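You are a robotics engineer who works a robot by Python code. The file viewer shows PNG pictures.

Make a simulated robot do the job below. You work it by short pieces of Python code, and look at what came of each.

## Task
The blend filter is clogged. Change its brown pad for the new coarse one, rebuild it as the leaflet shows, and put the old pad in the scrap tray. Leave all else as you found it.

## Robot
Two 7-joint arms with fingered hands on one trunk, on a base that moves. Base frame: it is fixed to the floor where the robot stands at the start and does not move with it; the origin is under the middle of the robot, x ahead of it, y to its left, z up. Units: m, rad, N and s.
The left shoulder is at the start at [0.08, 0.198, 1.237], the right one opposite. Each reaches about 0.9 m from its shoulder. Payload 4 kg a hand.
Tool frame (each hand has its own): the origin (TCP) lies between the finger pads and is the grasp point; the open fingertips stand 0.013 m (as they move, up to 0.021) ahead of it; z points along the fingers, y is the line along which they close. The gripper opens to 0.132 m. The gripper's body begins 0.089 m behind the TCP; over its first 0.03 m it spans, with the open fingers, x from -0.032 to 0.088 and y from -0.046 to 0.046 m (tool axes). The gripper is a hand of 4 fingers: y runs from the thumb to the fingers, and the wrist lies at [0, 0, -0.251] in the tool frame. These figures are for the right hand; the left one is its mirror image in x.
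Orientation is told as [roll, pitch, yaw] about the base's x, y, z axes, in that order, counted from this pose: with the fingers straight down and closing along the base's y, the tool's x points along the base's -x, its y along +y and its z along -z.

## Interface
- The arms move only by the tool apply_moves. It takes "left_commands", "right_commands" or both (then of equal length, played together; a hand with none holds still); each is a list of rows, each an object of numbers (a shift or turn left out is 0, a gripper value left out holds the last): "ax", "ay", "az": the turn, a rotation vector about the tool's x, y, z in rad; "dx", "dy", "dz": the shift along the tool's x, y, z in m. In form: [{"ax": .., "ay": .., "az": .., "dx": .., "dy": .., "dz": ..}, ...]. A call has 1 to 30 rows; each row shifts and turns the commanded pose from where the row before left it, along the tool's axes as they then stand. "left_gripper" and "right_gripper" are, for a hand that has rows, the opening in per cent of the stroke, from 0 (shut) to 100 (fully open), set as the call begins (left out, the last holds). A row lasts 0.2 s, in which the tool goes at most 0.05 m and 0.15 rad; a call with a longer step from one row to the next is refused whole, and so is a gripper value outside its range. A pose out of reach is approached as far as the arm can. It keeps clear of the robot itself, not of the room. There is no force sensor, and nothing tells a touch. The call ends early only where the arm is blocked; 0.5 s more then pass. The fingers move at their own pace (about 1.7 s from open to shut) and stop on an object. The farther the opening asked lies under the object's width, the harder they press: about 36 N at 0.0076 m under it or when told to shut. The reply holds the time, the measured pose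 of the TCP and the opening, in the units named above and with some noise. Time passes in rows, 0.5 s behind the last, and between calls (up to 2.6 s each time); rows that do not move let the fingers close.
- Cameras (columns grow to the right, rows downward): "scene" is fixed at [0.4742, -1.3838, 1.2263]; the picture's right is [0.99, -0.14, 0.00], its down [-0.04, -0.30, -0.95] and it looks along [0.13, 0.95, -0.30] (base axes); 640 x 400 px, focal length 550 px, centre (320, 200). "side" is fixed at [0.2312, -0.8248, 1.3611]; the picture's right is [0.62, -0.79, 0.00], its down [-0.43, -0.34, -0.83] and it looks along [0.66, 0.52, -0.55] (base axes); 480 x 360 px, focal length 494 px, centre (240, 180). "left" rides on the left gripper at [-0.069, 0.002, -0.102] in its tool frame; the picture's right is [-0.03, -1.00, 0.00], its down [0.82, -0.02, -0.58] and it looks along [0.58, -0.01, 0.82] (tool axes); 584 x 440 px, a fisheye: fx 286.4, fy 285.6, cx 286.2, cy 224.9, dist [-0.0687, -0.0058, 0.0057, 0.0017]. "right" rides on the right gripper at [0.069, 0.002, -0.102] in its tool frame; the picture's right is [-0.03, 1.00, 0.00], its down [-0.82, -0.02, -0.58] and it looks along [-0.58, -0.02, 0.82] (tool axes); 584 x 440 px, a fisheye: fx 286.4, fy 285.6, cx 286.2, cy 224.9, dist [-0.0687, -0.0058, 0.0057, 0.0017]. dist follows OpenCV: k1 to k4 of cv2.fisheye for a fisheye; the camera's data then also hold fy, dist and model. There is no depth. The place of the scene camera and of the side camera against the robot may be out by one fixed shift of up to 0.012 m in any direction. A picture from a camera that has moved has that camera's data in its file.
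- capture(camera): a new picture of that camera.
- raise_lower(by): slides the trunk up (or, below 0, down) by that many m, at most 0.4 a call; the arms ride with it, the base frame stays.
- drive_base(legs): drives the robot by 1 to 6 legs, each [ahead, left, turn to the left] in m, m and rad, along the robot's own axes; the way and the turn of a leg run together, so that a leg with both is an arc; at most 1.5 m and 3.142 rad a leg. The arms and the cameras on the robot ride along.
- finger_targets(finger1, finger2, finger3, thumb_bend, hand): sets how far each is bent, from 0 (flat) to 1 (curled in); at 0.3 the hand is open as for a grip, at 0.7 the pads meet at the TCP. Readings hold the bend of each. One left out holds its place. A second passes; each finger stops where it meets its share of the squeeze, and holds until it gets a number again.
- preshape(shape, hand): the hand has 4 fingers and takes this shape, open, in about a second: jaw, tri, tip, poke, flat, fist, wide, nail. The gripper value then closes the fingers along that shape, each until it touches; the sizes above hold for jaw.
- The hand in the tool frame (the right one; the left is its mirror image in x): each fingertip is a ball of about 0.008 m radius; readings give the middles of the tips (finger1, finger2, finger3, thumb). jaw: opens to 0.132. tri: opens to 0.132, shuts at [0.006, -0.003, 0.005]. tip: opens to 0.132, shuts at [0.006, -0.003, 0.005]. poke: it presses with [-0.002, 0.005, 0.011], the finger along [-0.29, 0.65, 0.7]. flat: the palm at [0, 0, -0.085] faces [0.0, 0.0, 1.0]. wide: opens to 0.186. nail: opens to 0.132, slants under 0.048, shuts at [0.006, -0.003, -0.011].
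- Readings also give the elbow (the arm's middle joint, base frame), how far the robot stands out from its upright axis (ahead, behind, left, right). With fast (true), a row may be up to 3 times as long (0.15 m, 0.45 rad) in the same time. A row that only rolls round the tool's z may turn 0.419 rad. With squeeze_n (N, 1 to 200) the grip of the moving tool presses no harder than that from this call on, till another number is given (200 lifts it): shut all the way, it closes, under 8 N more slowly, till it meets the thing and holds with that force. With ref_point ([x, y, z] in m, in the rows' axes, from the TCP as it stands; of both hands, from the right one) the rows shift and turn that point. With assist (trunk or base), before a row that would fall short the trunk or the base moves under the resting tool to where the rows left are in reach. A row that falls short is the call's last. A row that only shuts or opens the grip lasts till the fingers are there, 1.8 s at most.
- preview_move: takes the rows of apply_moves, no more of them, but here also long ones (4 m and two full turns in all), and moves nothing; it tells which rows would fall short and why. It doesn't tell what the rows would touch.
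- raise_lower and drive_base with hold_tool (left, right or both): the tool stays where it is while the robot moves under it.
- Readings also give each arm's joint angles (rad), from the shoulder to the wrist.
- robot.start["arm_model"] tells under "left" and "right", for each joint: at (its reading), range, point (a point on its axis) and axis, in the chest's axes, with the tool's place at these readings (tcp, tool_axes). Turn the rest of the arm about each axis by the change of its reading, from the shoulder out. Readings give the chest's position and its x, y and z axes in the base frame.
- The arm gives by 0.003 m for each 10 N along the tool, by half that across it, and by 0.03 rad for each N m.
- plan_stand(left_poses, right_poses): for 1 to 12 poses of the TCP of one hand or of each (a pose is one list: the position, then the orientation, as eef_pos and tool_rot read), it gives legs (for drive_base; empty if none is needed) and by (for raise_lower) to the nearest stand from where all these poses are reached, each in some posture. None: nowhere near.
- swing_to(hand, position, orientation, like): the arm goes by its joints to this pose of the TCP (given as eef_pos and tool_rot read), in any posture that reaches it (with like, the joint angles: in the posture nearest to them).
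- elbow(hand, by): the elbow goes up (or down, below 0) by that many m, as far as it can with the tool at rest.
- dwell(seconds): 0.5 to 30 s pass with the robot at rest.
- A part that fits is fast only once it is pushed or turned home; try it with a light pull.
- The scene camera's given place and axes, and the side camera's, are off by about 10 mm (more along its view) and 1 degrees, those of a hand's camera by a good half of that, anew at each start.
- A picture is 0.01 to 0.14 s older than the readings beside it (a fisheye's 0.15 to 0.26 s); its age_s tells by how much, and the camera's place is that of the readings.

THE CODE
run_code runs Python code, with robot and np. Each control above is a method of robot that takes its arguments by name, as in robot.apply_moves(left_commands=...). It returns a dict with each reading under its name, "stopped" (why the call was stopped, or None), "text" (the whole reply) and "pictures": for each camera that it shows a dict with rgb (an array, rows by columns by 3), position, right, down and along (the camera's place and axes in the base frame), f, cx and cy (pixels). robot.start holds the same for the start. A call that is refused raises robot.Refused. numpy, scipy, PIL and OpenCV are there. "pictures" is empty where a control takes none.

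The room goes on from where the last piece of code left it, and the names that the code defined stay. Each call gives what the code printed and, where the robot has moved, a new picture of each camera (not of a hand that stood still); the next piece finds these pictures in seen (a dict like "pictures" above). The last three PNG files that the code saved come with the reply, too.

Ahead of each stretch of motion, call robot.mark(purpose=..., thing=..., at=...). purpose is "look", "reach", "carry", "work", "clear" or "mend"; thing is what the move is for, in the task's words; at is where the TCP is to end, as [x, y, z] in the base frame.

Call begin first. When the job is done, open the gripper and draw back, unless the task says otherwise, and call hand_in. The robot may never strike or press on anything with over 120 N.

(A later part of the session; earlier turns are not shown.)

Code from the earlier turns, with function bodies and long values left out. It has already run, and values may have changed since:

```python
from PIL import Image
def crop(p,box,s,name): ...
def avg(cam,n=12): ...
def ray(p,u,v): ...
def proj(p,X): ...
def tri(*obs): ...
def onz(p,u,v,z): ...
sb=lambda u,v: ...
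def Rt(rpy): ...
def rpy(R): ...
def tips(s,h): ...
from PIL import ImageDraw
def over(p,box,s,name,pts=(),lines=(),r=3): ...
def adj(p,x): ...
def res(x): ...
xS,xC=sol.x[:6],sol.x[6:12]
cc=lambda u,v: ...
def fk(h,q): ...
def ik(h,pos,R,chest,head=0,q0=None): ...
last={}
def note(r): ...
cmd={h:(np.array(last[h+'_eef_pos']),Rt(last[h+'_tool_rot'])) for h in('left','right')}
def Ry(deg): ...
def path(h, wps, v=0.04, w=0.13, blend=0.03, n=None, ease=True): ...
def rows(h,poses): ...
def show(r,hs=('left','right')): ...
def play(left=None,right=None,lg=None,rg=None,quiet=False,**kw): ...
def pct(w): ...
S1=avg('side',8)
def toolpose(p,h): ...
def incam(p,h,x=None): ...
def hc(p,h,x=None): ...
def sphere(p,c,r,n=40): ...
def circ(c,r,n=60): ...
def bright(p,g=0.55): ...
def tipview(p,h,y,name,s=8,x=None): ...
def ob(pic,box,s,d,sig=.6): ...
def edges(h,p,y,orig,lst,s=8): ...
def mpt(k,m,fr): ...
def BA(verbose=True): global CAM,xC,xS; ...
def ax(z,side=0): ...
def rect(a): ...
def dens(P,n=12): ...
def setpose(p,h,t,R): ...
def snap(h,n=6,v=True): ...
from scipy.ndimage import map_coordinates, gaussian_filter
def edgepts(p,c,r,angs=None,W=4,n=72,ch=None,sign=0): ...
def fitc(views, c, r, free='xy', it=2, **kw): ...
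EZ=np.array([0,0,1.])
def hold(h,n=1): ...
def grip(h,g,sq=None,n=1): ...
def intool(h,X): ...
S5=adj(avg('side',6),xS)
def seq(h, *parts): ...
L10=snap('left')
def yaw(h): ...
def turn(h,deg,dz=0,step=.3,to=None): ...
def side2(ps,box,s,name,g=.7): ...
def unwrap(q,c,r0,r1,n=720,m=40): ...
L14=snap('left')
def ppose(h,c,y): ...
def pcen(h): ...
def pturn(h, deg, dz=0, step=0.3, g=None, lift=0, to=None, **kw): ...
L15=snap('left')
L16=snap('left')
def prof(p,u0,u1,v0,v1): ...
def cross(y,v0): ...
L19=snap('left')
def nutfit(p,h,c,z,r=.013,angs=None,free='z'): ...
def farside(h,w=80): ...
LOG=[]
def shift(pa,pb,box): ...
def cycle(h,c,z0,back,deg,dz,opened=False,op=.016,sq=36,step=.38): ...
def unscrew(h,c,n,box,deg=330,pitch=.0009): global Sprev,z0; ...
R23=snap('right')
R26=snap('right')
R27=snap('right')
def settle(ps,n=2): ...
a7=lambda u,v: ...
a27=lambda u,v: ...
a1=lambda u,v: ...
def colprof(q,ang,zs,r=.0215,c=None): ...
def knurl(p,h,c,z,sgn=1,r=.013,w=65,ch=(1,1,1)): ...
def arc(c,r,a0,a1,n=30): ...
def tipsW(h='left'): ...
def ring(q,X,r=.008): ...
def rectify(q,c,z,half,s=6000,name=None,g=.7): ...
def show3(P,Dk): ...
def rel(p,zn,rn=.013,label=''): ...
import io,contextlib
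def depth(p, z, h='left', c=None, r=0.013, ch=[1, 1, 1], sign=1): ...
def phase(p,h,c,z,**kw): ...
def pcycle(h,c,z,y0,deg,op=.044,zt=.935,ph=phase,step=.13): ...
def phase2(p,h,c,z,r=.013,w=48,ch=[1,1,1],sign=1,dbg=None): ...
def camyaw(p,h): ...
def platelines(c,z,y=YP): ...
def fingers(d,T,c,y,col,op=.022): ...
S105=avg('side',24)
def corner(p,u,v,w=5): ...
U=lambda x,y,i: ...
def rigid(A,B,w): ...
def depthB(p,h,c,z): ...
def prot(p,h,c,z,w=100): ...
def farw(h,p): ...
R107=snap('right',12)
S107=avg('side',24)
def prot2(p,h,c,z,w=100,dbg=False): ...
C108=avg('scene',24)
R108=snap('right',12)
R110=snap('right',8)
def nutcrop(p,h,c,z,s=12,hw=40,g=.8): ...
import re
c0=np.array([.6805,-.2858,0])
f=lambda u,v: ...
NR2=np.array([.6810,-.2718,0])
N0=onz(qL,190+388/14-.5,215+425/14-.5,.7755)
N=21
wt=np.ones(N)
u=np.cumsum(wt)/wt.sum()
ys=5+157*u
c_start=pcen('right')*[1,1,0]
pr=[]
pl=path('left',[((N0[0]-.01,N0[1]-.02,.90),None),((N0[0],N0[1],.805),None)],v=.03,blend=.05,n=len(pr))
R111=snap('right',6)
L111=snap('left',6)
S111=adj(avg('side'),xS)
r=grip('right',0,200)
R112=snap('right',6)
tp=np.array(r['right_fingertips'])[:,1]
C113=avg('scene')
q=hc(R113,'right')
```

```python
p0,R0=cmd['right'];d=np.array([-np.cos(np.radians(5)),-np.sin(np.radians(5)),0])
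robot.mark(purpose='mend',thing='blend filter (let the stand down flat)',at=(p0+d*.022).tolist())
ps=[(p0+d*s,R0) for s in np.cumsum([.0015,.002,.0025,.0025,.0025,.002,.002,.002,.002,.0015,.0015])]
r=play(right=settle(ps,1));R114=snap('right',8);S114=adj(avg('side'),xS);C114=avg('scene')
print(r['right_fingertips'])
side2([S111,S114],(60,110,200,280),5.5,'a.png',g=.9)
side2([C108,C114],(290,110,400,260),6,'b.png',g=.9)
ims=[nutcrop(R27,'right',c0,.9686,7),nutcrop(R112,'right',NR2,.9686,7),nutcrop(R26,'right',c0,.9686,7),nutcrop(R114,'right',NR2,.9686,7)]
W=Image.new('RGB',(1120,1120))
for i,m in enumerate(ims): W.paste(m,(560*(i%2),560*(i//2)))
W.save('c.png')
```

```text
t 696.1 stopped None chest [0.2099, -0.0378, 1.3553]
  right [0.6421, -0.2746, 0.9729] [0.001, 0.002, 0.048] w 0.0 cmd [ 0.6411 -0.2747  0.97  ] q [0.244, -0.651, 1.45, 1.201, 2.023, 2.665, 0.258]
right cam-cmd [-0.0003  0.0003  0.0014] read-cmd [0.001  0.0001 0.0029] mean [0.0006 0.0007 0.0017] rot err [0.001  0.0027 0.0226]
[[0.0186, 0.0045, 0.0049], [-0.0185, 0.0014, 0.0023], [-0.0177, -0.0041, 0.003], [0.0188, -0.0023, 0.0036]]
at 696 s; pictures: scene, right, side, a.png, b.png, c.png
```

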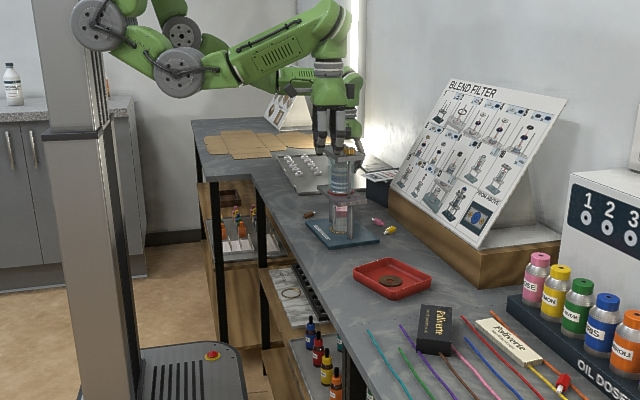

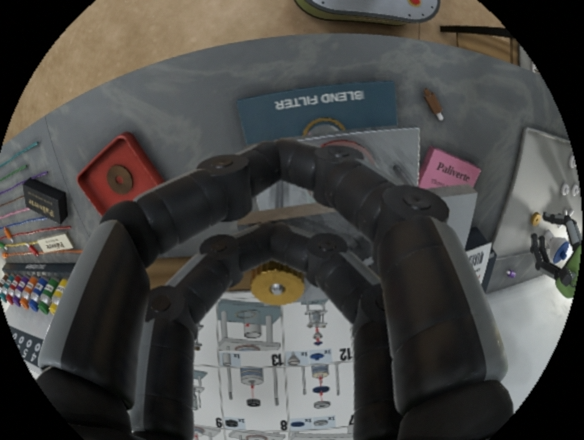

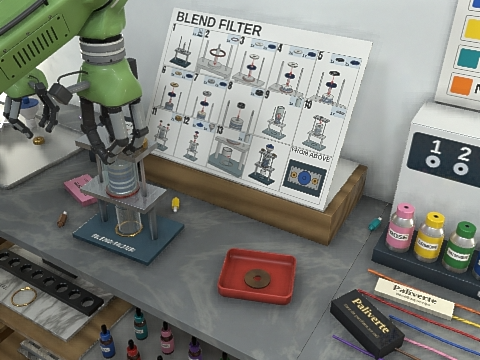

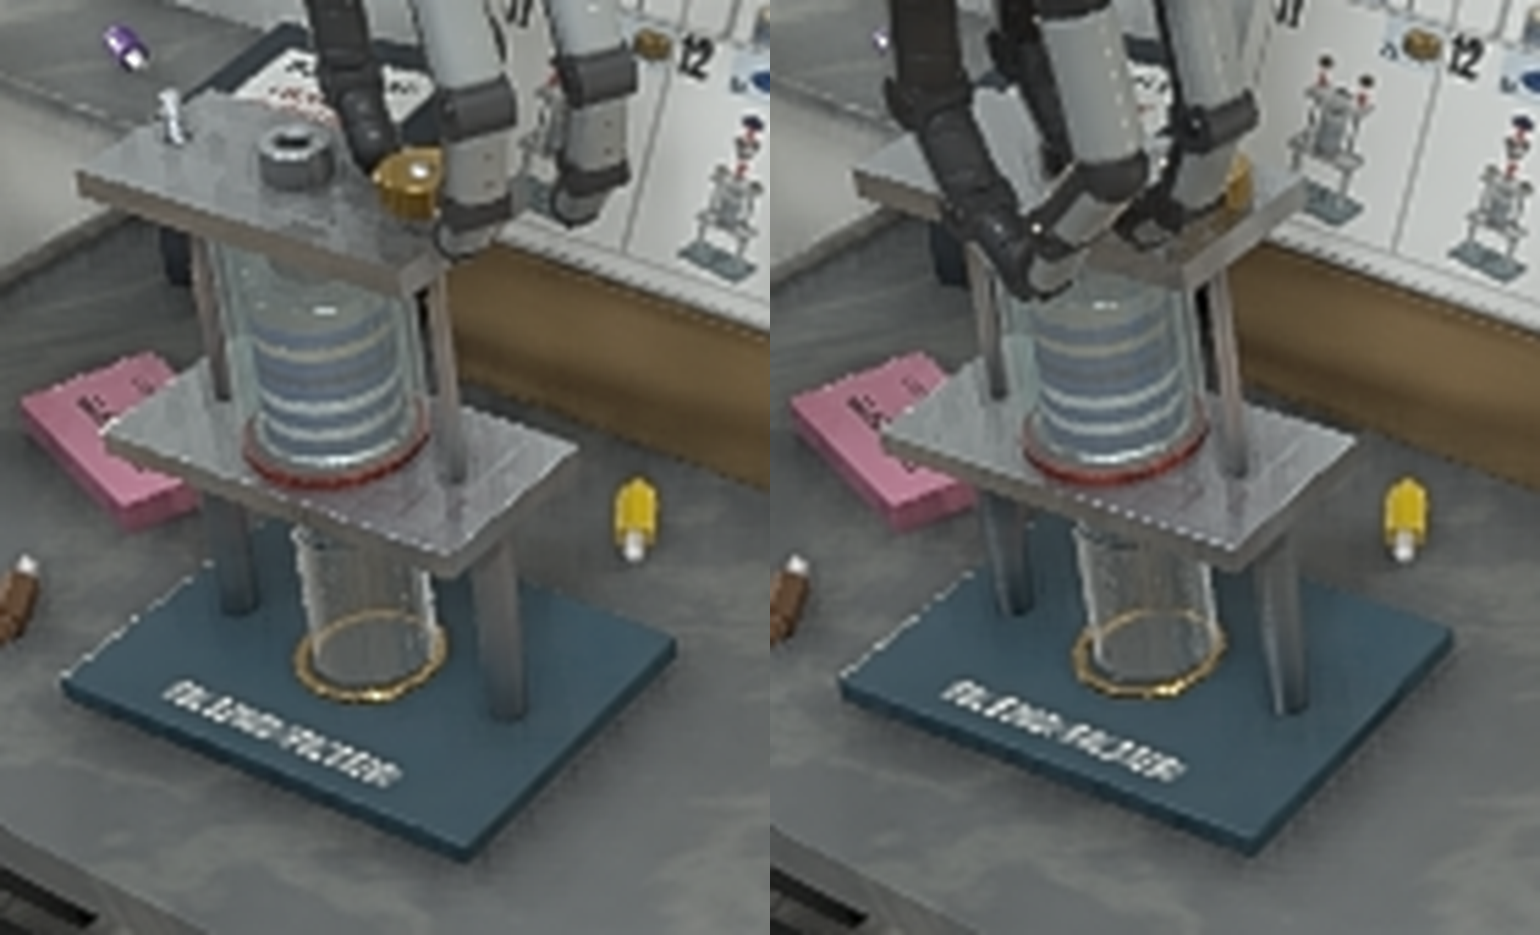

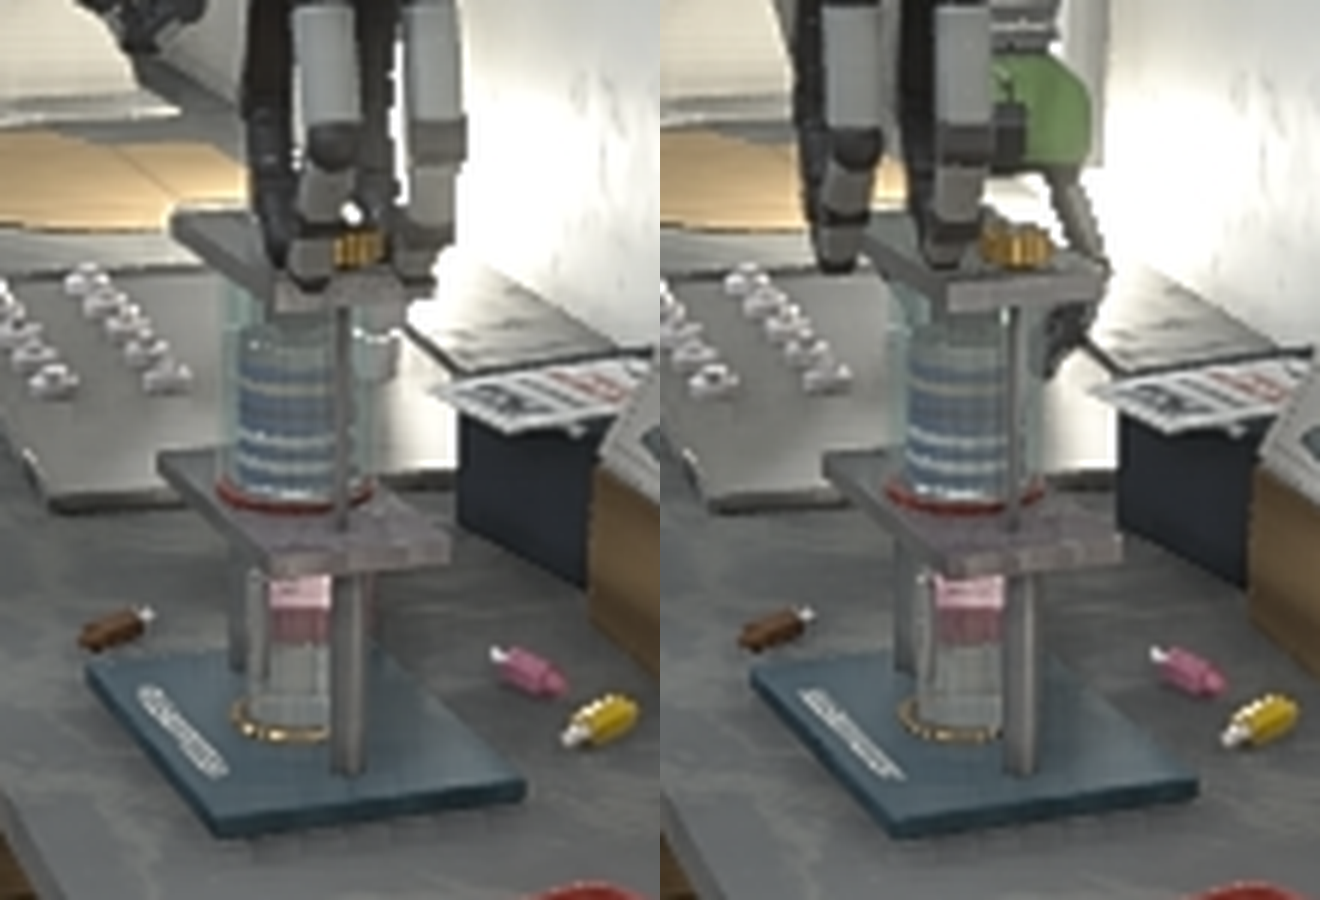

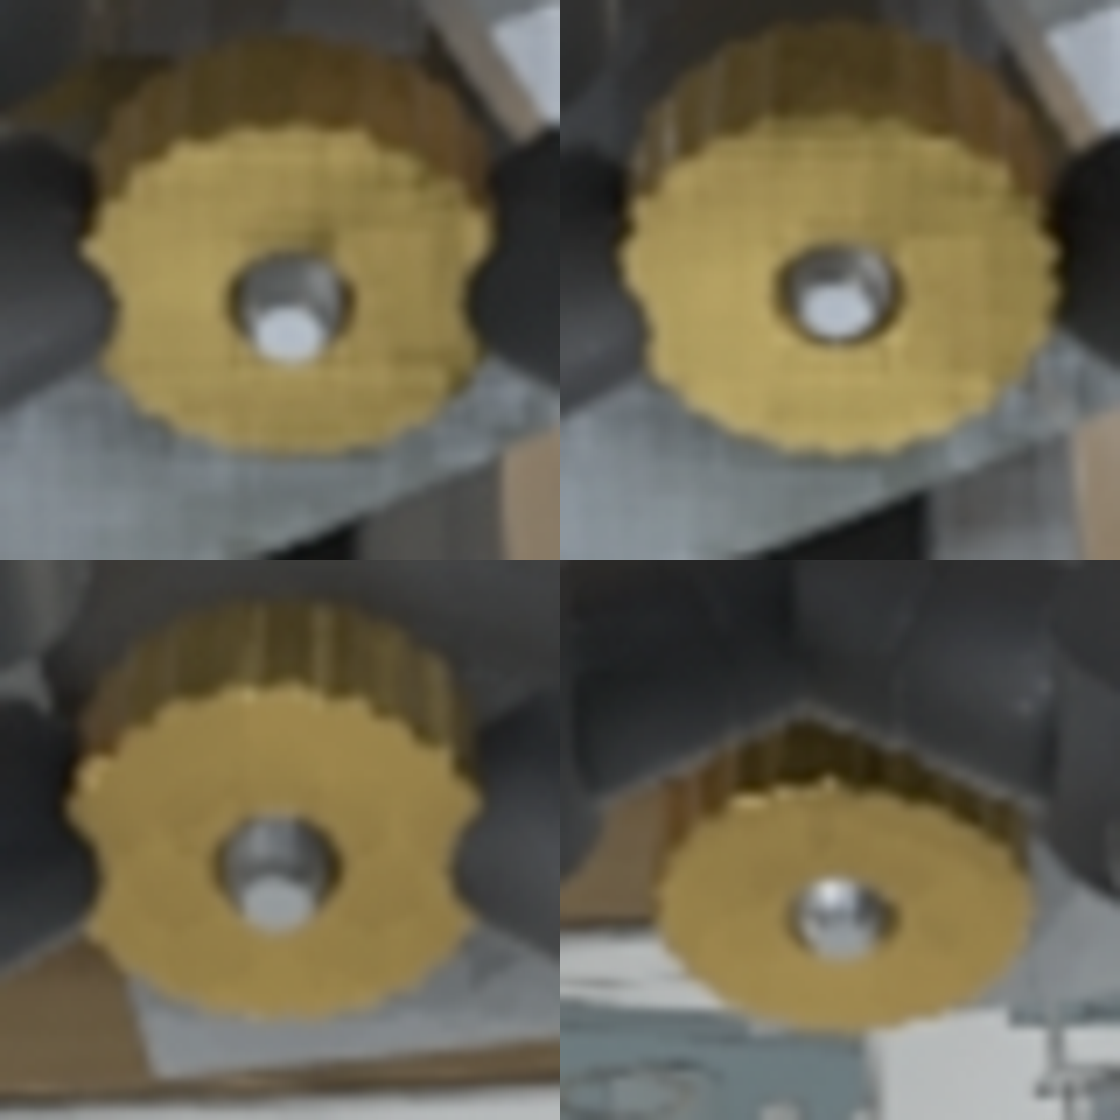

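```python
def protpic(p,h,c,z,lab,w=100,s=22,hw=12):
    q=hc(p,h);t,R=toolpose(p,h);y=np.degrees(rpy(R)[2])+(180 if h=='left' else 0)
    with contextlib.redirect_stdout(io.StringIO()):
        x=fitc([(q,y+np.r_[-w:w+1:4.])],c*[1,1,0]+EZ*z,.013,'xy',W=5,ch=[1,0,-1],sign=-1,it=3)
    u,v=proj(q,x[:3])[0];u=int(round(u));v=int(round(v))+2
    im=over(bright(q,.8),(u-hw,v-hw,u+hw,v+hw),s,None,pts=[x[:3]+EZ*k*.001 for k in range(5)],lines=[circ(x[:3],.004)],r=2)
    ImageDraw.Draw(im).text((5,5),lab,fill=(0,0,0),font_size=24);return im
items=[(R26,c0,'R26 tight'),(R27,c0,'R27 -158'),(LOG[-1][0],c0,'LOGa'),(LOG[-1][1],c0,'LOGb'),(R107,c0,'R107'),(R108,np.array([.6815,-.2735,0]),'R108'),(R110,np.array([.683,-.2725,0]),'R110'),(R111,NR2,'R111'),(R114,np.array([.686,-.271,0]),'R114')]
W=Image.new('RGB',(528*3,528*3))
for i,(p,cc,lab) in enumerate(items):
    try: W.paste(protpic(p,'right',cc,.9695,lab),(528*(i%3),528*(i//3)))
    except Exception as e: print(lab,e)
W.save('a.png')
```

```text
at 696 s; pictures: a.png
```

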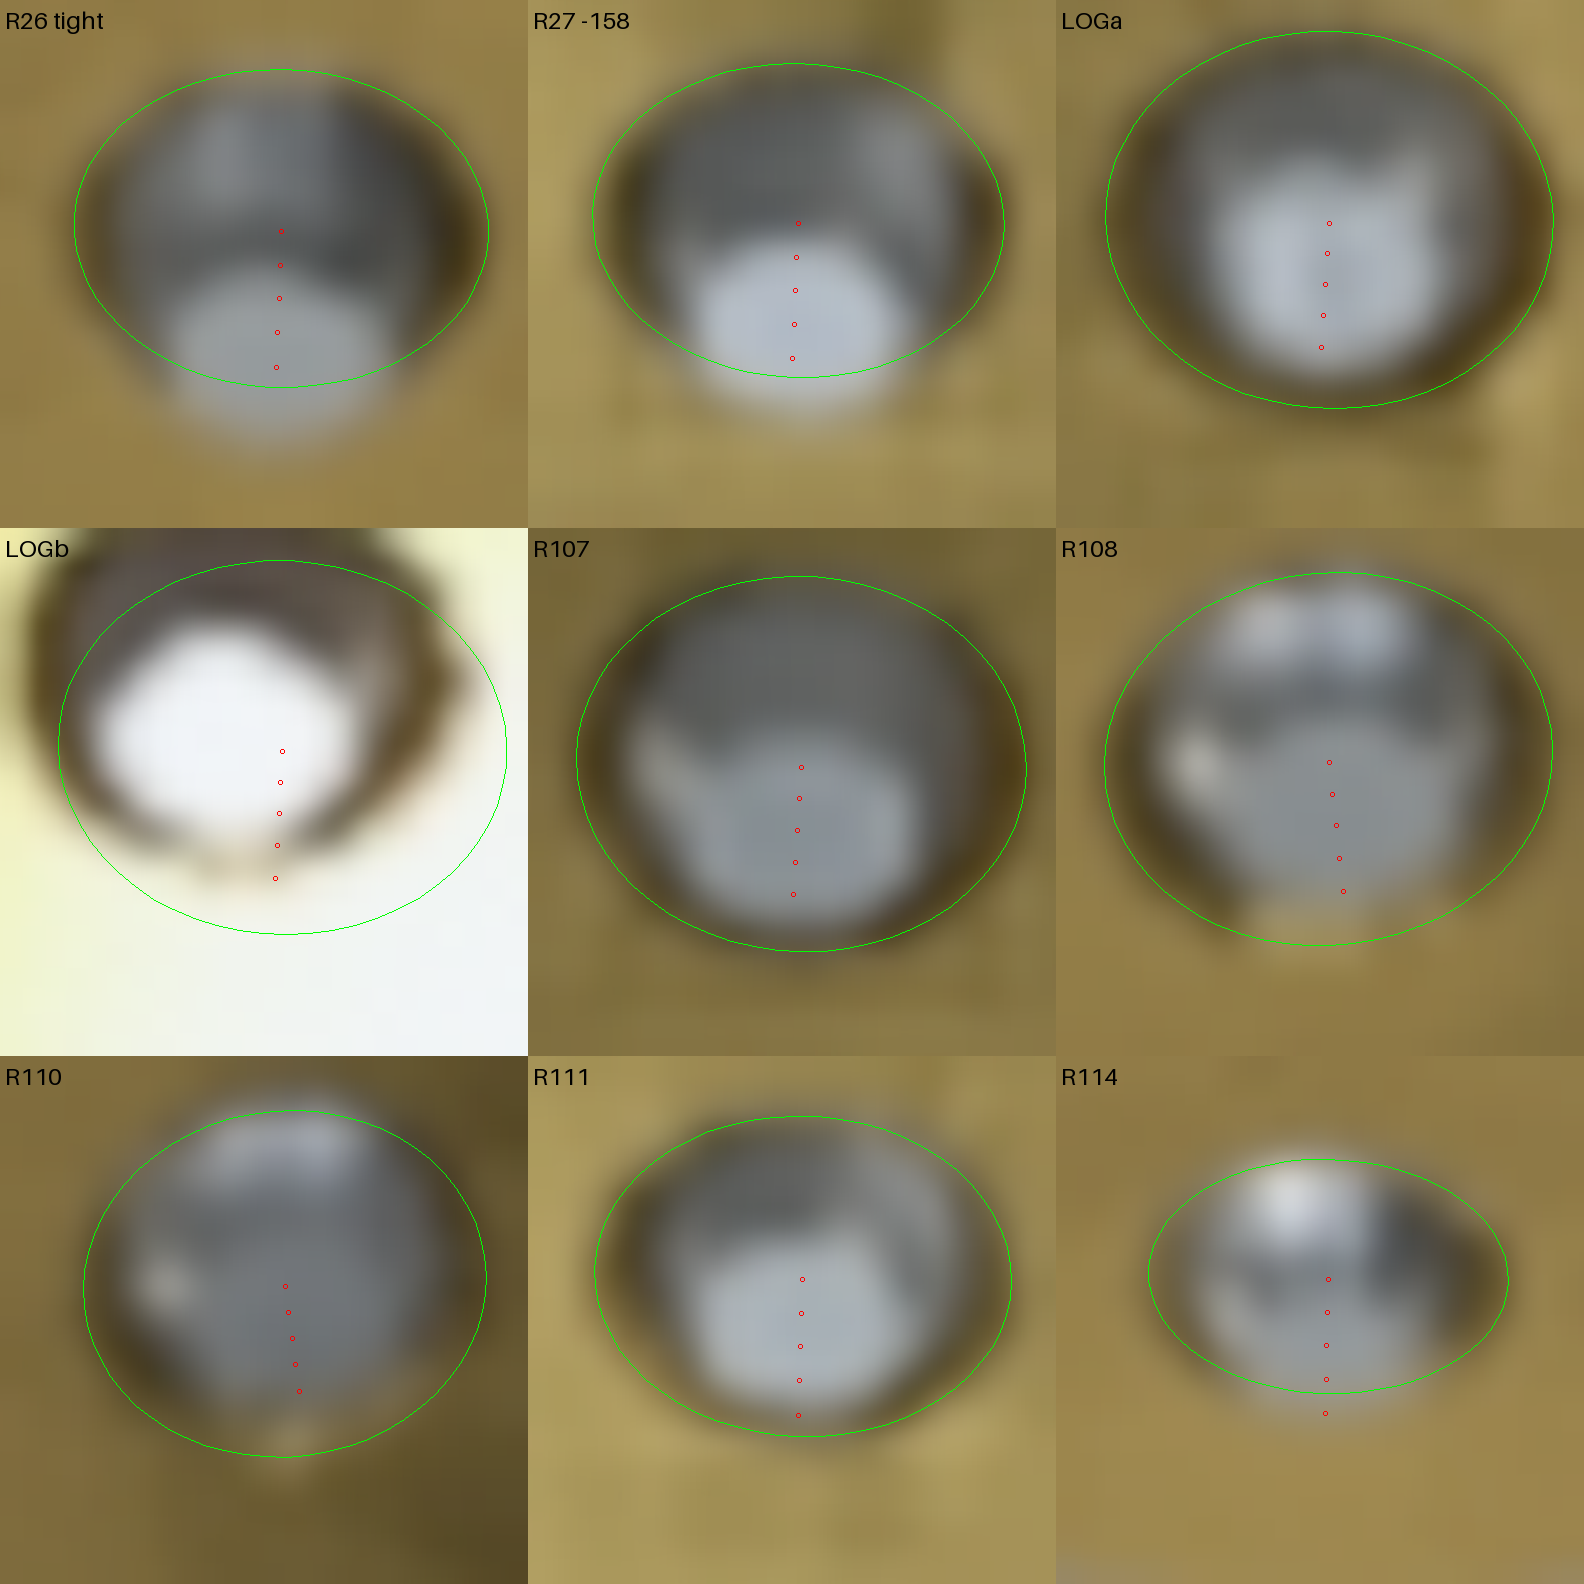

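```python
names=sorted([k for k in list(globals()) if re.fullmatch(r'[SC]\d+[a-z]?',k) and isinstance(globals()[k],dict)],key=lambda s:(s[0],int(re.findall(r'\d+',s)[0])));print(names)
side2([R27,R111],(200,120,360,290),5,'a.png',g=.7)
side2([R26,R23,R110],(210,100,350,280),4,'b.png',g=.7)
```

```text
['C0', 'C1', 'C4', 'C105', 'C108', 'C113', 'C114', 'S0', 'S1', 'S4', 'S5', 'S60', 'S85', 'S86', 'S93', 'S99', 'S105', 'S107', 'S108', 'S109', 'S110', 'S111', 'S113', 'S114']
at 696 s; pictures: a.png, b.png
```

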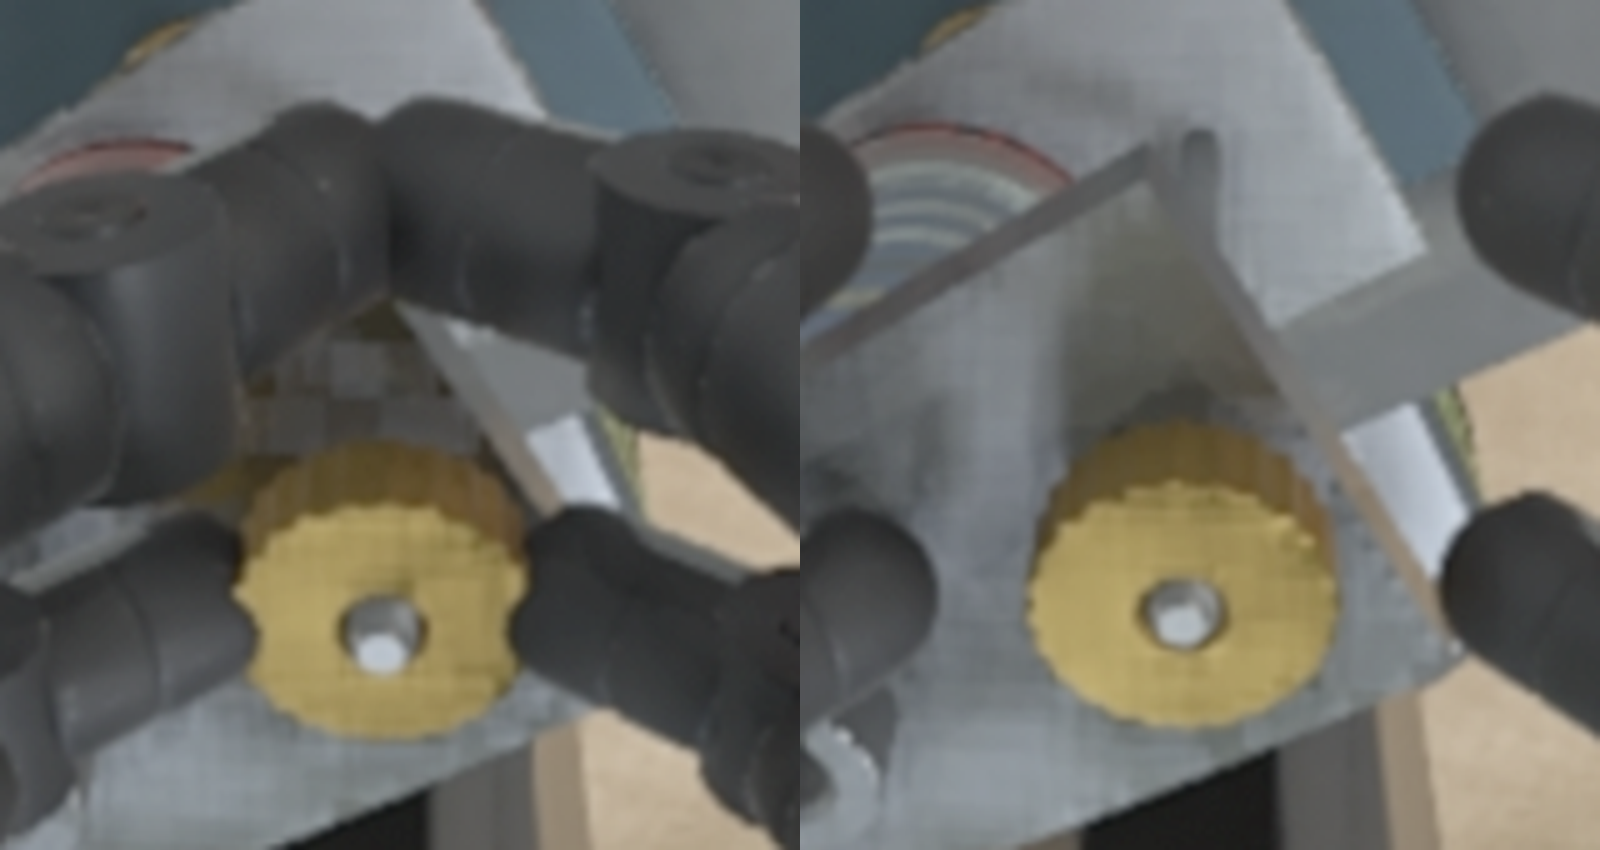

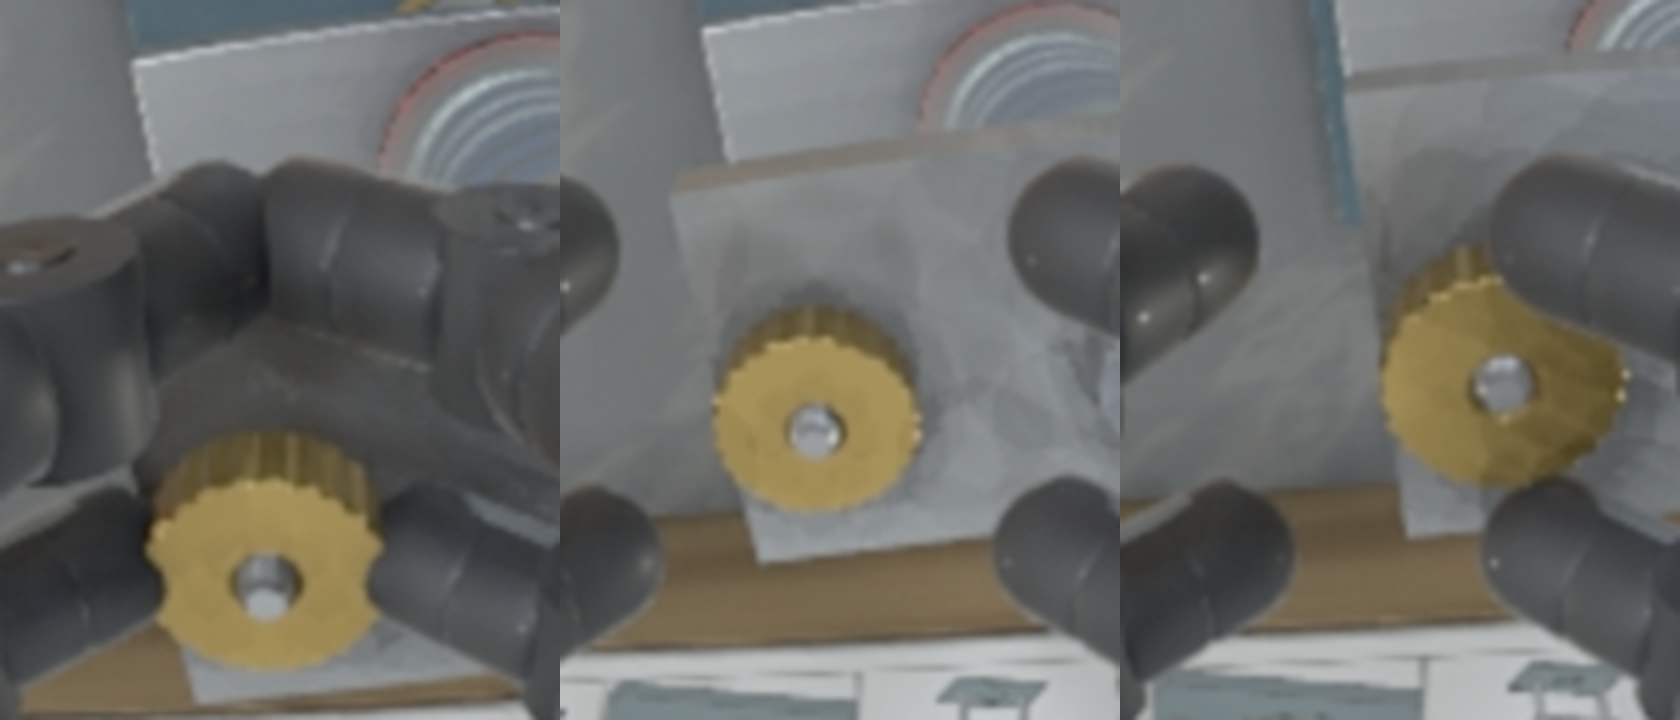

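```python
side2([S1,S5,S105,S107],(65,115,175,215),4,'a.png',g=.9)
for nm in ('S0','S4','S5','S105','S107'):
    p=globals()[nm]
    out=[]
    for box in((70,136,100,156),(74,180,96,204),(140,180,170,210),(70,225,110,255),(150,20,330,120)):
        try: out.append(np.round(shift(S1,p,box),2))
        except Exception as e: out.append(None)
    print(nm,out)
print(proj(S1,[.64,-.18,.956])-proj(S1,[.64,-.18,.955]))
```

```text
S0 [array([0.06, 0.08], dtype=float32), array([-0.22, -0.28], dtype=float32), array([ 0.07, -0.13], dtype=float32), array([-0.03, -0.01], dtype=float32), array([ 0.05, -0.02], dtype=float32)]
S4 [array([-0.06, -0.05], dtype=float32), array([-0.16, -0.17], dtype=float32), array([-0.01,  0.03], dtype=float32), array([0.01, 0.  ], dtype=float32), array([-0.49, -0.  ], dtype=float32)]
S5 [array([ 0.02, -0.1 ], dtype=float32), array([-0.2 , -0.14], dtype=float32), array([ 0.03, -0.01], dtype=float32), array([0.02, 0.  ], dtype=float32), array([-0.79, -0.23], dtype=float32)]
S105 [array([-1.97, -1.64], dtype=float32), array([-0.07, -0.07], dtype=float32), array([-0.22, -0.01], dtype=float32), array([-0.08, -0.08], dtype=float32), array([-0.15,  0.06], dtype=float32)]
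S107 [array([-1.87, -1.29], dtype=float32), array([-0.17, -0.12], dtype=float32), array([-0.16,  0.01], dtype=float32), array([-0.07, -0.09], dtype=float32), array([0.15, 0.02], dtype=float32)]
[[-0.1015 -0.5239]]
at 696 s; pictures: a.png
```

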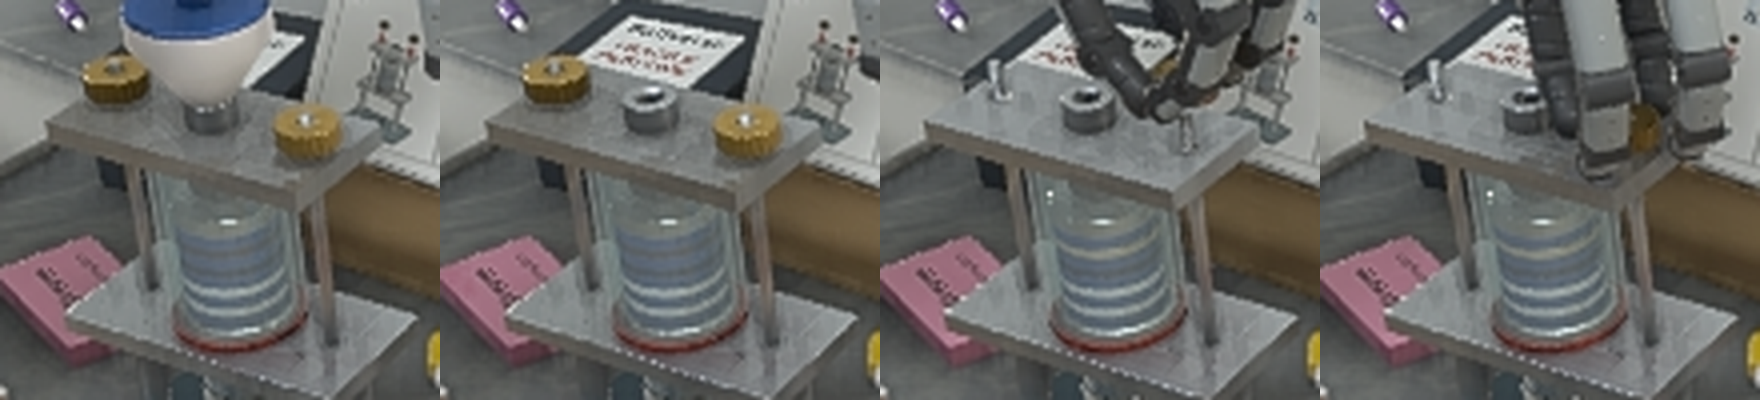

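```python
def lineedge(q,A,B,nrm,W=.003,n=25,ch=(1,1,1)):
    im=(q['rgb'].astype(float)*ch).sum(2);im=gaussian_filter(im,.5);out=[]
    for s in np.linspace(0,1,n):
        o=np.linspace(-W,W,61);X=A+(B-A)*s+np.outer(o,nrm);uv=proj(q,X);v=map_coordinates(im,[uv[:,1],uv[:,0]],order=3);g=np.abs(np.gradient(v));k=g.argmax()
        out.append(o[k])
    return np.array(out)
res={}
for lab,p,cc,pr,yy,sg,rg in(('R23',R23,c0,3.6,102.3,1,(-.012,.0)),('R26',R26,c0,3.6,102.3,1,(-.012,.005)),('R27',R27,c0,3.15,102.3,-1,(-.008,.03)),('R110',R110,np.array([.683,-.2725,0]),1.4,99.3,1,(-.012,-.004)),('R111',R111,NR2,1.4,99.3,-1,(-.008,.03)),('R112',R112,NR2,1.4,99.3,-1,(-.008,.03))):
    q=hc(p,'right');t,R=toolpose(p,'right');y=np.degrees(rpy(R)[2]);zt=.9722-pr/1000
    with contextlib.redirect_stdout(io.StringIO()):
        x=fitc([(q,y+np.r_[-70:71:3.])],cc+EZ*zt,.013,'xy',W=5,ch=[1,0,-1],sign=-1,it=3)
        x2=fitc([(q,y+np.r_[-100:101:3.])],cc+EZ*zt,.013,'xyz',W=5,ch=[1,0,-1],sign=-1,it=3)
    e=np.array([np.cos(np.radians(yy)),np.sin(np.radians(yy)),0]);f=np.array([e[1],-e[0],0])*sg;C=np.array([x[0],x[1],.955])
    o=lineedge(q,C+f*.031+e*rg[0],C+f*.031+e*rg[1],f,W=.004,ch=(-1,0,2) if sg>0 else (-1,0,2))
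    print(lab,x[:3],x2[:3],'far edge',round(31+np.median(o)*1000,2),np.round(o[::4]*1000,1))
```

```text
R23 [ 0.6817 -0.2864  0.9686] [ 0.681  -0.2863  0.9695] far edge 31.0 [ 0.   0.1  0.1 -0.1  0.   0.1 -0.1]
R26 [ 0.6825 -0.2859  0.9686] [ 0.6845 -0.2858  0.9665] far edge 34.73 [ 3.5  3.7  0.   3.7  4.   4.  -0.1]
R27 [ 0.6791 -0.2857  0.969 ] [ 0.6752 -0.2842  0.9649] far edge 30.87 [ 0.  -2.1 -0.4  0.   0.3  0.3  0.4]
R110 [ 0.6822 -0.2725  0.9708] [ 0.6807 -0.2728  0.9728] far edge 31.27 [0.5 0.3 0.1 0.1 0.3 0.3 0.1]
R111 [ 0.6827 -0.2725  0.9708] [ 0.6817 -0.2721  0.9697] far edge 31.8 [ 0.   0.1 -4.   0.8  0.9  1.2  1.5]
R112 [ 0.6821 -0.272   0.9708] [ 0.6811 -0.2717  0.9698] far edge 31.4 [-3.5  0.  -4.   0.3  0.4  0.4  0.5]
at 696 s; pictures: none, as the robot has not moved
```

```python
for i,(a,b) in enumerate(LOG):
    for h in('left','right'):
        t,R=toolpose(a,h);t2,R2=toolpose(b,h)
        if np.linalg.norm(t-a['cmd'])<1e-3 and abs(R[2,2]+1)<.01: print(i,h,np.round(a['cmd'],4),np.round(b['cmd'],4),round(np.degrees(rpy(R)[2])),round(np.degrees(rpy(R2)[2])))
for k in sorted([k for k in list(globals()) if re.fullmatch(r'L\d+[a-z]?',k) and isinstance(globals()[k],dict)],key=lambda s:int(re.findall(r'\d+',s)[0]))[:32]:
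    p=globals()[k];t,R=toolpose(p,'left');print(k,t,round(np.degrees(rpy(R)[2])))
```

```text
0 left [ 0.6603 -0.1902  0.973 ] [ 0.6603 -0.1902  0.9755] -43 -95
0 right [ 0.6603 -0.1902  0.973 ] [ 0.6603 -0.1902  0.9755] 140 87
1 left [ 0.6603 -0.1902  0.9735] [ 0.6603 -0.1902  0.9765] -43 -96
1 right [ 0.6603 -0.1902  0.9735] [ 0.6603 -0.1902  0.9765] 140 87
2 left [ 0.6603 -0.1902  0.9744] [ 0.6603 -0.1902  0.9774] -43 -96
2 right [ 0.6603 -0.1902  0.9744] [ 0.6603 -0.1902  0.9774] 139 87
3 left [ 0.6603 -0.1902  0.9752] [ 0.6603 -0.1902  0.9782] -71 -95
3 right [ 0.6603 -0.1902  0.9752] [ 0.6603 -0.1902  0.9782] 112 87
4 left [ 0.6809 -0.2863  0.9712] [ 0.6809 -0.2863  0.9722] 29 4
4 right [ 0.6809 -0.2863  0.9712] [ 0.6809 -0.2863  0.9722] -148 -173
5 left [ 0.6809 -0.2863  0.9721] [ 0.6809 -0.2863  0.9731] 29 4
5 right [ 0.6809 -0.2863  0.9721] [ 0.6809 -0.2863  0.9731] -148 -173
6 left [ 0.6809 -0.2863  0.973 ] [ 0.6809 -0.2863  0.976 ] 29 4
6 right [ 0.6809 -0.2863  0.973 ] [ 0.6809 -0.2863  0.976 ] -148 -173
7 left [ 0.6809 -0.2863  0.9738] [ 0.6809 -0.2863  0.9768] 29 4
7 right [ 0.6809 -0.2863  0.9738] [ 0.6809 -0.2863  0.9768] -148 -173
8 left [ 0.6809 -0.2863  0.9728] [ 0.6809 -0.2863  0.9768] 29 4
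8 right [ 0.6809 -0.2863  0.9728] [ 0.6809 -0.2863  0.9768] -148 -173
9 left [ 0.6711 -0.2376  0.9365] [ 0.6711 -0.2376  0.9367] 57 140
9 right [ 0.6711 -0.2376  0.9365] [ 0.6711 -0.2376  0.9367] -120 -37
10 left [ 0.6711 -0.2376  0.9367] [ 0.6711 -0.2376  0.9369] 57 139
10 right [ 0.6711 -0.2376  0.9367] [ 0.6711 -0.2376  0.9369] -120 -38
11 left [ 0.6711 -0.2376  0.9367] [ 0.6711 -0.2376  0.9369] 55 143
11 right [ 0.6711 -0.2376  0.9367] [ 0.6711 -0.2376  0.9369] -122 -35
12 left [ 0.6711 -0.2376  0.9369] [ 0.6711 -0.2376  0.9371] 56 143
12 right [ 0.6711 -0.2376  0.9369] [ 0.6711 -0.2376  0.9371] -122 -35
13 left [ 0.6711 -0.2376  0.9371] [ 0.6711 -0.2376  0.9373] 55 142
13 right [ 0.6711 -0.2376  0.9371] [ 0.6711 -0.2376  0.9373] -122 -35
14 left [ 0.6711 -0.2376  0.9373] [ 0.6711 -0.2376  0.9375] 55 143
14 right [ 0.6711 -0.2376  0.9373] [ 0.6711 -0.2376  0.9375] -122 -34
15 left [ 0.6707 -0.238   0.9377] [ 0.6707 -0.238   0.938 ] 56 143
15 right [ 0.6707 -0.238   0.9377] [ 0.6707 -0.238   0.938 ] -122 -34
16 left [ 0.6707 -0.238   0.9379] [ 0.6707 -0.238   0.9382] 55 143
16 right [ 0.6707 -0.238   0.9379] [ 0.6707 -0.238   0.9382] -122 -34
17 left [ 0.6707 -0.238   0.9381] [ 0.6707 -0.238   0.9384] 55 143
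17 right [ 0.6707 -0.238   0.9381] [ 0.6707 -0.238   0.9384] -122 -34
18 left [ 0.6707 -0.238   0.9384] [ 0.6707 -0.238   0.9387] 55 143
18 right [ 0.6707 -0.238   0.9384] [ 0.6707 -0.238   0.9387] -122 -34
19 left [ 0.6707 -0.238   0.9386] [ 0.6707 -0.238   0.9389] 55 143
19 right [ 0.6707 -0.238   0.9386] [ 0.6707 -0.238   0.9389] -122 -34
20 left [ 0.6707 -0.238   0.9388] [ 0.6707 -0.238   0.9391] 55 143
20 right [ 0.6707 -0.238   0.9388] [ 0.6707 -0.238   0.9391] -122 -35
21 left [ 0.6707 -0.238   0.9391] [ 0.6707 -0.238   0.9394] 56 142
21 right [ 0.6707 -0.238   0.9391] [ 0.6707 -0.238   0.9394] -122 -35
22 left [ 0.6707 -0.238   0.9393] [ 0.6707 -0.238   0.9396] 55 143
22 right [ 0.6707 -0.238   0.9393] [ 0.6707 -0.238   0.9396] -122 -35
23 left [ 0.6707 -0.238   0.9395] [ 0.6707 -0.238   0.9398] 55 143
23 right [ 0.6707 -0.238   0.9395] [ 0.6707 -0.238   0.9398] -122 -34
24 left [ 0.6707 -0.238   0.9395] [ 0.6707 -0.238   0.9413] 55 143
24 right [ 0.6707 -0.238   0.9395] [ 0.6707 -0.238   0.9413] -122 -34
25 left [ 0.6707 -0.238   0.9397] [ 0.6707 -0.238   0.9415] 55 143
25 right [ 0.6707 -0.238   0.9397] [ 0.6707 -0.238   0.9415] -122 -34
26 left [ 0.6707 -0.238   0.9397] [ 0.6707 -0.238   0.9415] 55 143
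26 right [ 0.6707 -0.238   0.9397] [ 0.6707 -0.238   0.9415] -122 -35
27 left [ 0.6712 -0.2379  0.9395] [ 0.6712 -0.2379  0.9387] 143 55
27 right [ 0.6712 -0.2379  0.9395] [ 0.6712 -0.2379  0.9387] -34 -122
28 left [ 0.6712 -0.2379  0.9392] [ 0.6712 -0.2379  0.9384] 143 56
28 right [ 0.6712 -0.2379  0.9392] [ 0.6712 -0.2379  0.9384] -35 -122
29 left [ 0.6712 -0.2379  0.939 ] [ 0.6712 -0.2379  0.9384] 143 56
29 right [ 0.6712 -0.2379  0.939 ] [ 0.6712 -0.2379  0.9384] -34 -122
30 left [ 0.6712 -0.2379  0.9388] [ 0.6712 -0.2379  0.9382] 143 55
30 right [ 0.6712 -0.2379  0.9388] [ 0.6712 -0.2379  0.9382] -35 -122
31 left [ 0.6712 -0.2379  0.9386] [ 0.6712 -0.2379  0.938 ] 143 56
31 right [ 0.6712 -0.2379  0.9386] [ 0.6712 -0.2379  0.938 ] -34 -122
32 left [ 0.6712 -0.2379  0.9383] [ 0.6712 -0.2379  0.9377] 143 55
32 right [ 0.6712 -0.2379  0.9383] [ 0.6712 -0.2379  0.9377] -35 -122
33 left [ 0.6712 -0.2379  0.9381] [ 0.6712 -0.2379  0.9375] 143 55
33 right [ 0.6712 -0.2379  0.9381] [ 0.6712 -0.2379  0.9375] -34 -122
34 left [ 0.6712 -0.2379  0.9379] [ 0.6712 -0.2379  0.9373] 143 56
34 right [ 0.6712 -0.2379  0.9379] [ 0.6712 -0.2379  0.9373] -35 -122
35 left [ 0.6712 -0.2379  0.9376] [ 0.6712 -0.2379  0.937 ] 143 55
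35 right [ 0.6712 -0.2379  0.9376] [ 0.6712 -0.2379  0.937 ] -34 -122
36 left [ 0.6712 -0.2379  0.9374] [ 0.6712 -0.2379  0.9368] 143 56
36 right [ 0.6712 -0.2379  0.9374] [ 0.6712 -0.2379  0.9368] -34 -121
37 left [ 0.6712 -0.2379  0.9372] [ 0.6712 -0.2379  0.9369] 143 57
37 right [ 0.6712 -0.2379  0.9372] [ 0.6712 -0.2379  0.9369] -35 -120
38 left [ 0.6712 -0.2379  0.9369] [ 0.6712 -0.2379  0.9366] 143 57
38 right [ 0.6712 -0.2379  0.9369] [ 0.6712 -0.2379  0.9366] -34 -121
39 left [ 0.6712 -0.2379  0.9367] [ 0.6712 -0.2379  0.9364] 143 56
39 right [ 0.6712 -0.2379  0.9367] [ 0.6712 -0.2379  0.9364] -34 -121
40 left [ 0.6712 -0.2379  0.9365] [ 0.6712 -0.2379  0.9362] 143 56
40 right [ 0.6712 -0.2379  0.9365] [ 0.6712 -0.2379  0.9362] -34 -121
41 left [ 0.6712 -0.2379  0.9363] [ 0.6712 -0.2379  0.936 ] 143 56
41 right [ 0.6712 -0.2379  0.9363] [ 0.6712 -0.2379  0.936 ] -35 -121
42 left [ 0.6712 -0.2379  0.9362] [ 0.6712 -0.2379  0.9359] 143 56
42 right [ 0.6712 -0.2379  0.9362] [ 0.6712 -0.2379  0.9359] -34 -121
43 left [ 0.6712 -0.2379  0.9362] [ 0.6712 -0.2379  0.9359] 142 56
43 right [ 0.6712 -0.2379  0.9362] [ 0.6712 -0.2379  0.9359] -35 -121
44 left [ 0.6805 -0.2858  0.9728] [ 0.6805 -0.2858  0.9716] 4 29
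44 right [ 0.6805 -0.2858  0.9728] [ 0.6805 -0.2858  0.9716] -173 -148
45 left [ 0.6805 -0.2858  0.9719] [ 0.6805 -0.2858  0.9707] 4 29
45 right [ 0.6805 -0.2858  0.9719] [ 0.6805 -0.2858  0.9707] -173 -148
L0 [ 0.4512 -0.0835  0.8634] -3
L1 [0.7376 0.1056 1.0228] 3
L2 [ 0.6691 -0.2387  1.06  ] 99
L3 [ 0.6716 -0.2369  1.008 ] 99
L4 [ 0.6716 -0.2369  1.06  ] 99
L5 [0.8121 0.2762 0.875 ] 99
L6 [0.8073 0.2987 0.831 ] 99
L7 [0.8073 0.2987 0.831 ] 99
L8 [0.8073 0.2987 0.885 ] 99
L9 [ 0.661  -0.1899  1.005 ] 99
L10 [ 0.6603 -0.1902  0.9715] 99
L11 [ 0.6603 -0.1902  0.9718] 150
L12 [ 0.6603 -0.1902  0.9725] -96
L13 [ 0.6603 -0.1902  0.9725] -96
L14 [ 0.6603 -0.1902  0.9725] 99
L15 [ 0.6564 -0.1726  0.9715] 100
L16 [ 0.6434 -0.1964  0.972 ] -163
L17 [ 0.6434 -0.1964  0.976 ] -163
L18 [ 0.6434 -0.1964  0.98  ] -163
L19 [ 0.6603 -0.1902  0.972 ] -43
L20 [ 0.6603 -0.1902  0.973 ] -95
L21 [ 0.6603 -0.1902  0.973 ] -96
L22 [ 0.6603 -0.1902  1.005 ] -96
L23 [0.648 0.13  0.8  ] -178
L24 [0.648  0.13   0.7805] -178
L25 [0.648  0.13   0.7805] -178
L26 [0.648  0.13   0.7783] -178
L27 [0.648  0.13   0.7783] -178
L29 [ 0.6708 -0.237   1.    ] 99
L32 [ 0.6703 -0.2377  0.9555] 99
L33 [ 0.6703 -0.2377  1.002 ] 99
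L34 [0.785  0.182  0.7785] 99
at 696 s; pictures: none, as the robot has not moved
```

```python
items=[(R27,'R27 -158')]+[(LOG[i][0],'off %d'%i) for i in range(4,9)]+[(LOG[44][0],'on 333'),(LOG[45][0],'on 668'),(R107,'on 1003')]
W=Image.new('RGB',(528*3,528*3))
for i,(p,lab) in enumerate(items):
    try: W.paste(protpic(p,'right',c0,p['cmd'][2]-.002,lab),(528*(i%3),528*(i//3)))
    except Exception as e: print(lab,e)
W.save('a.png')
items=[(L10,'L10'),(L14,'L14'),(L15,'L15'),(L16,'L16'),(L19,'L19')]+[(LOG[i][0],'off %d'%i) for i in range(0,4)]
W=Image.new('RGB',(528*3,528*3))
for i,(p,lab) in enumerate(items):
    try: W.paste(protpic(p,'left',np.array([.6603,-.1902,0]),p['cmd'][2]-.002,lab),(528*(i%3),528*(i//3)))
    except Exception as e: print(lab,e)
W.save('b.png')
```

```text
at 696 s; pictures: a.png, b.png
```

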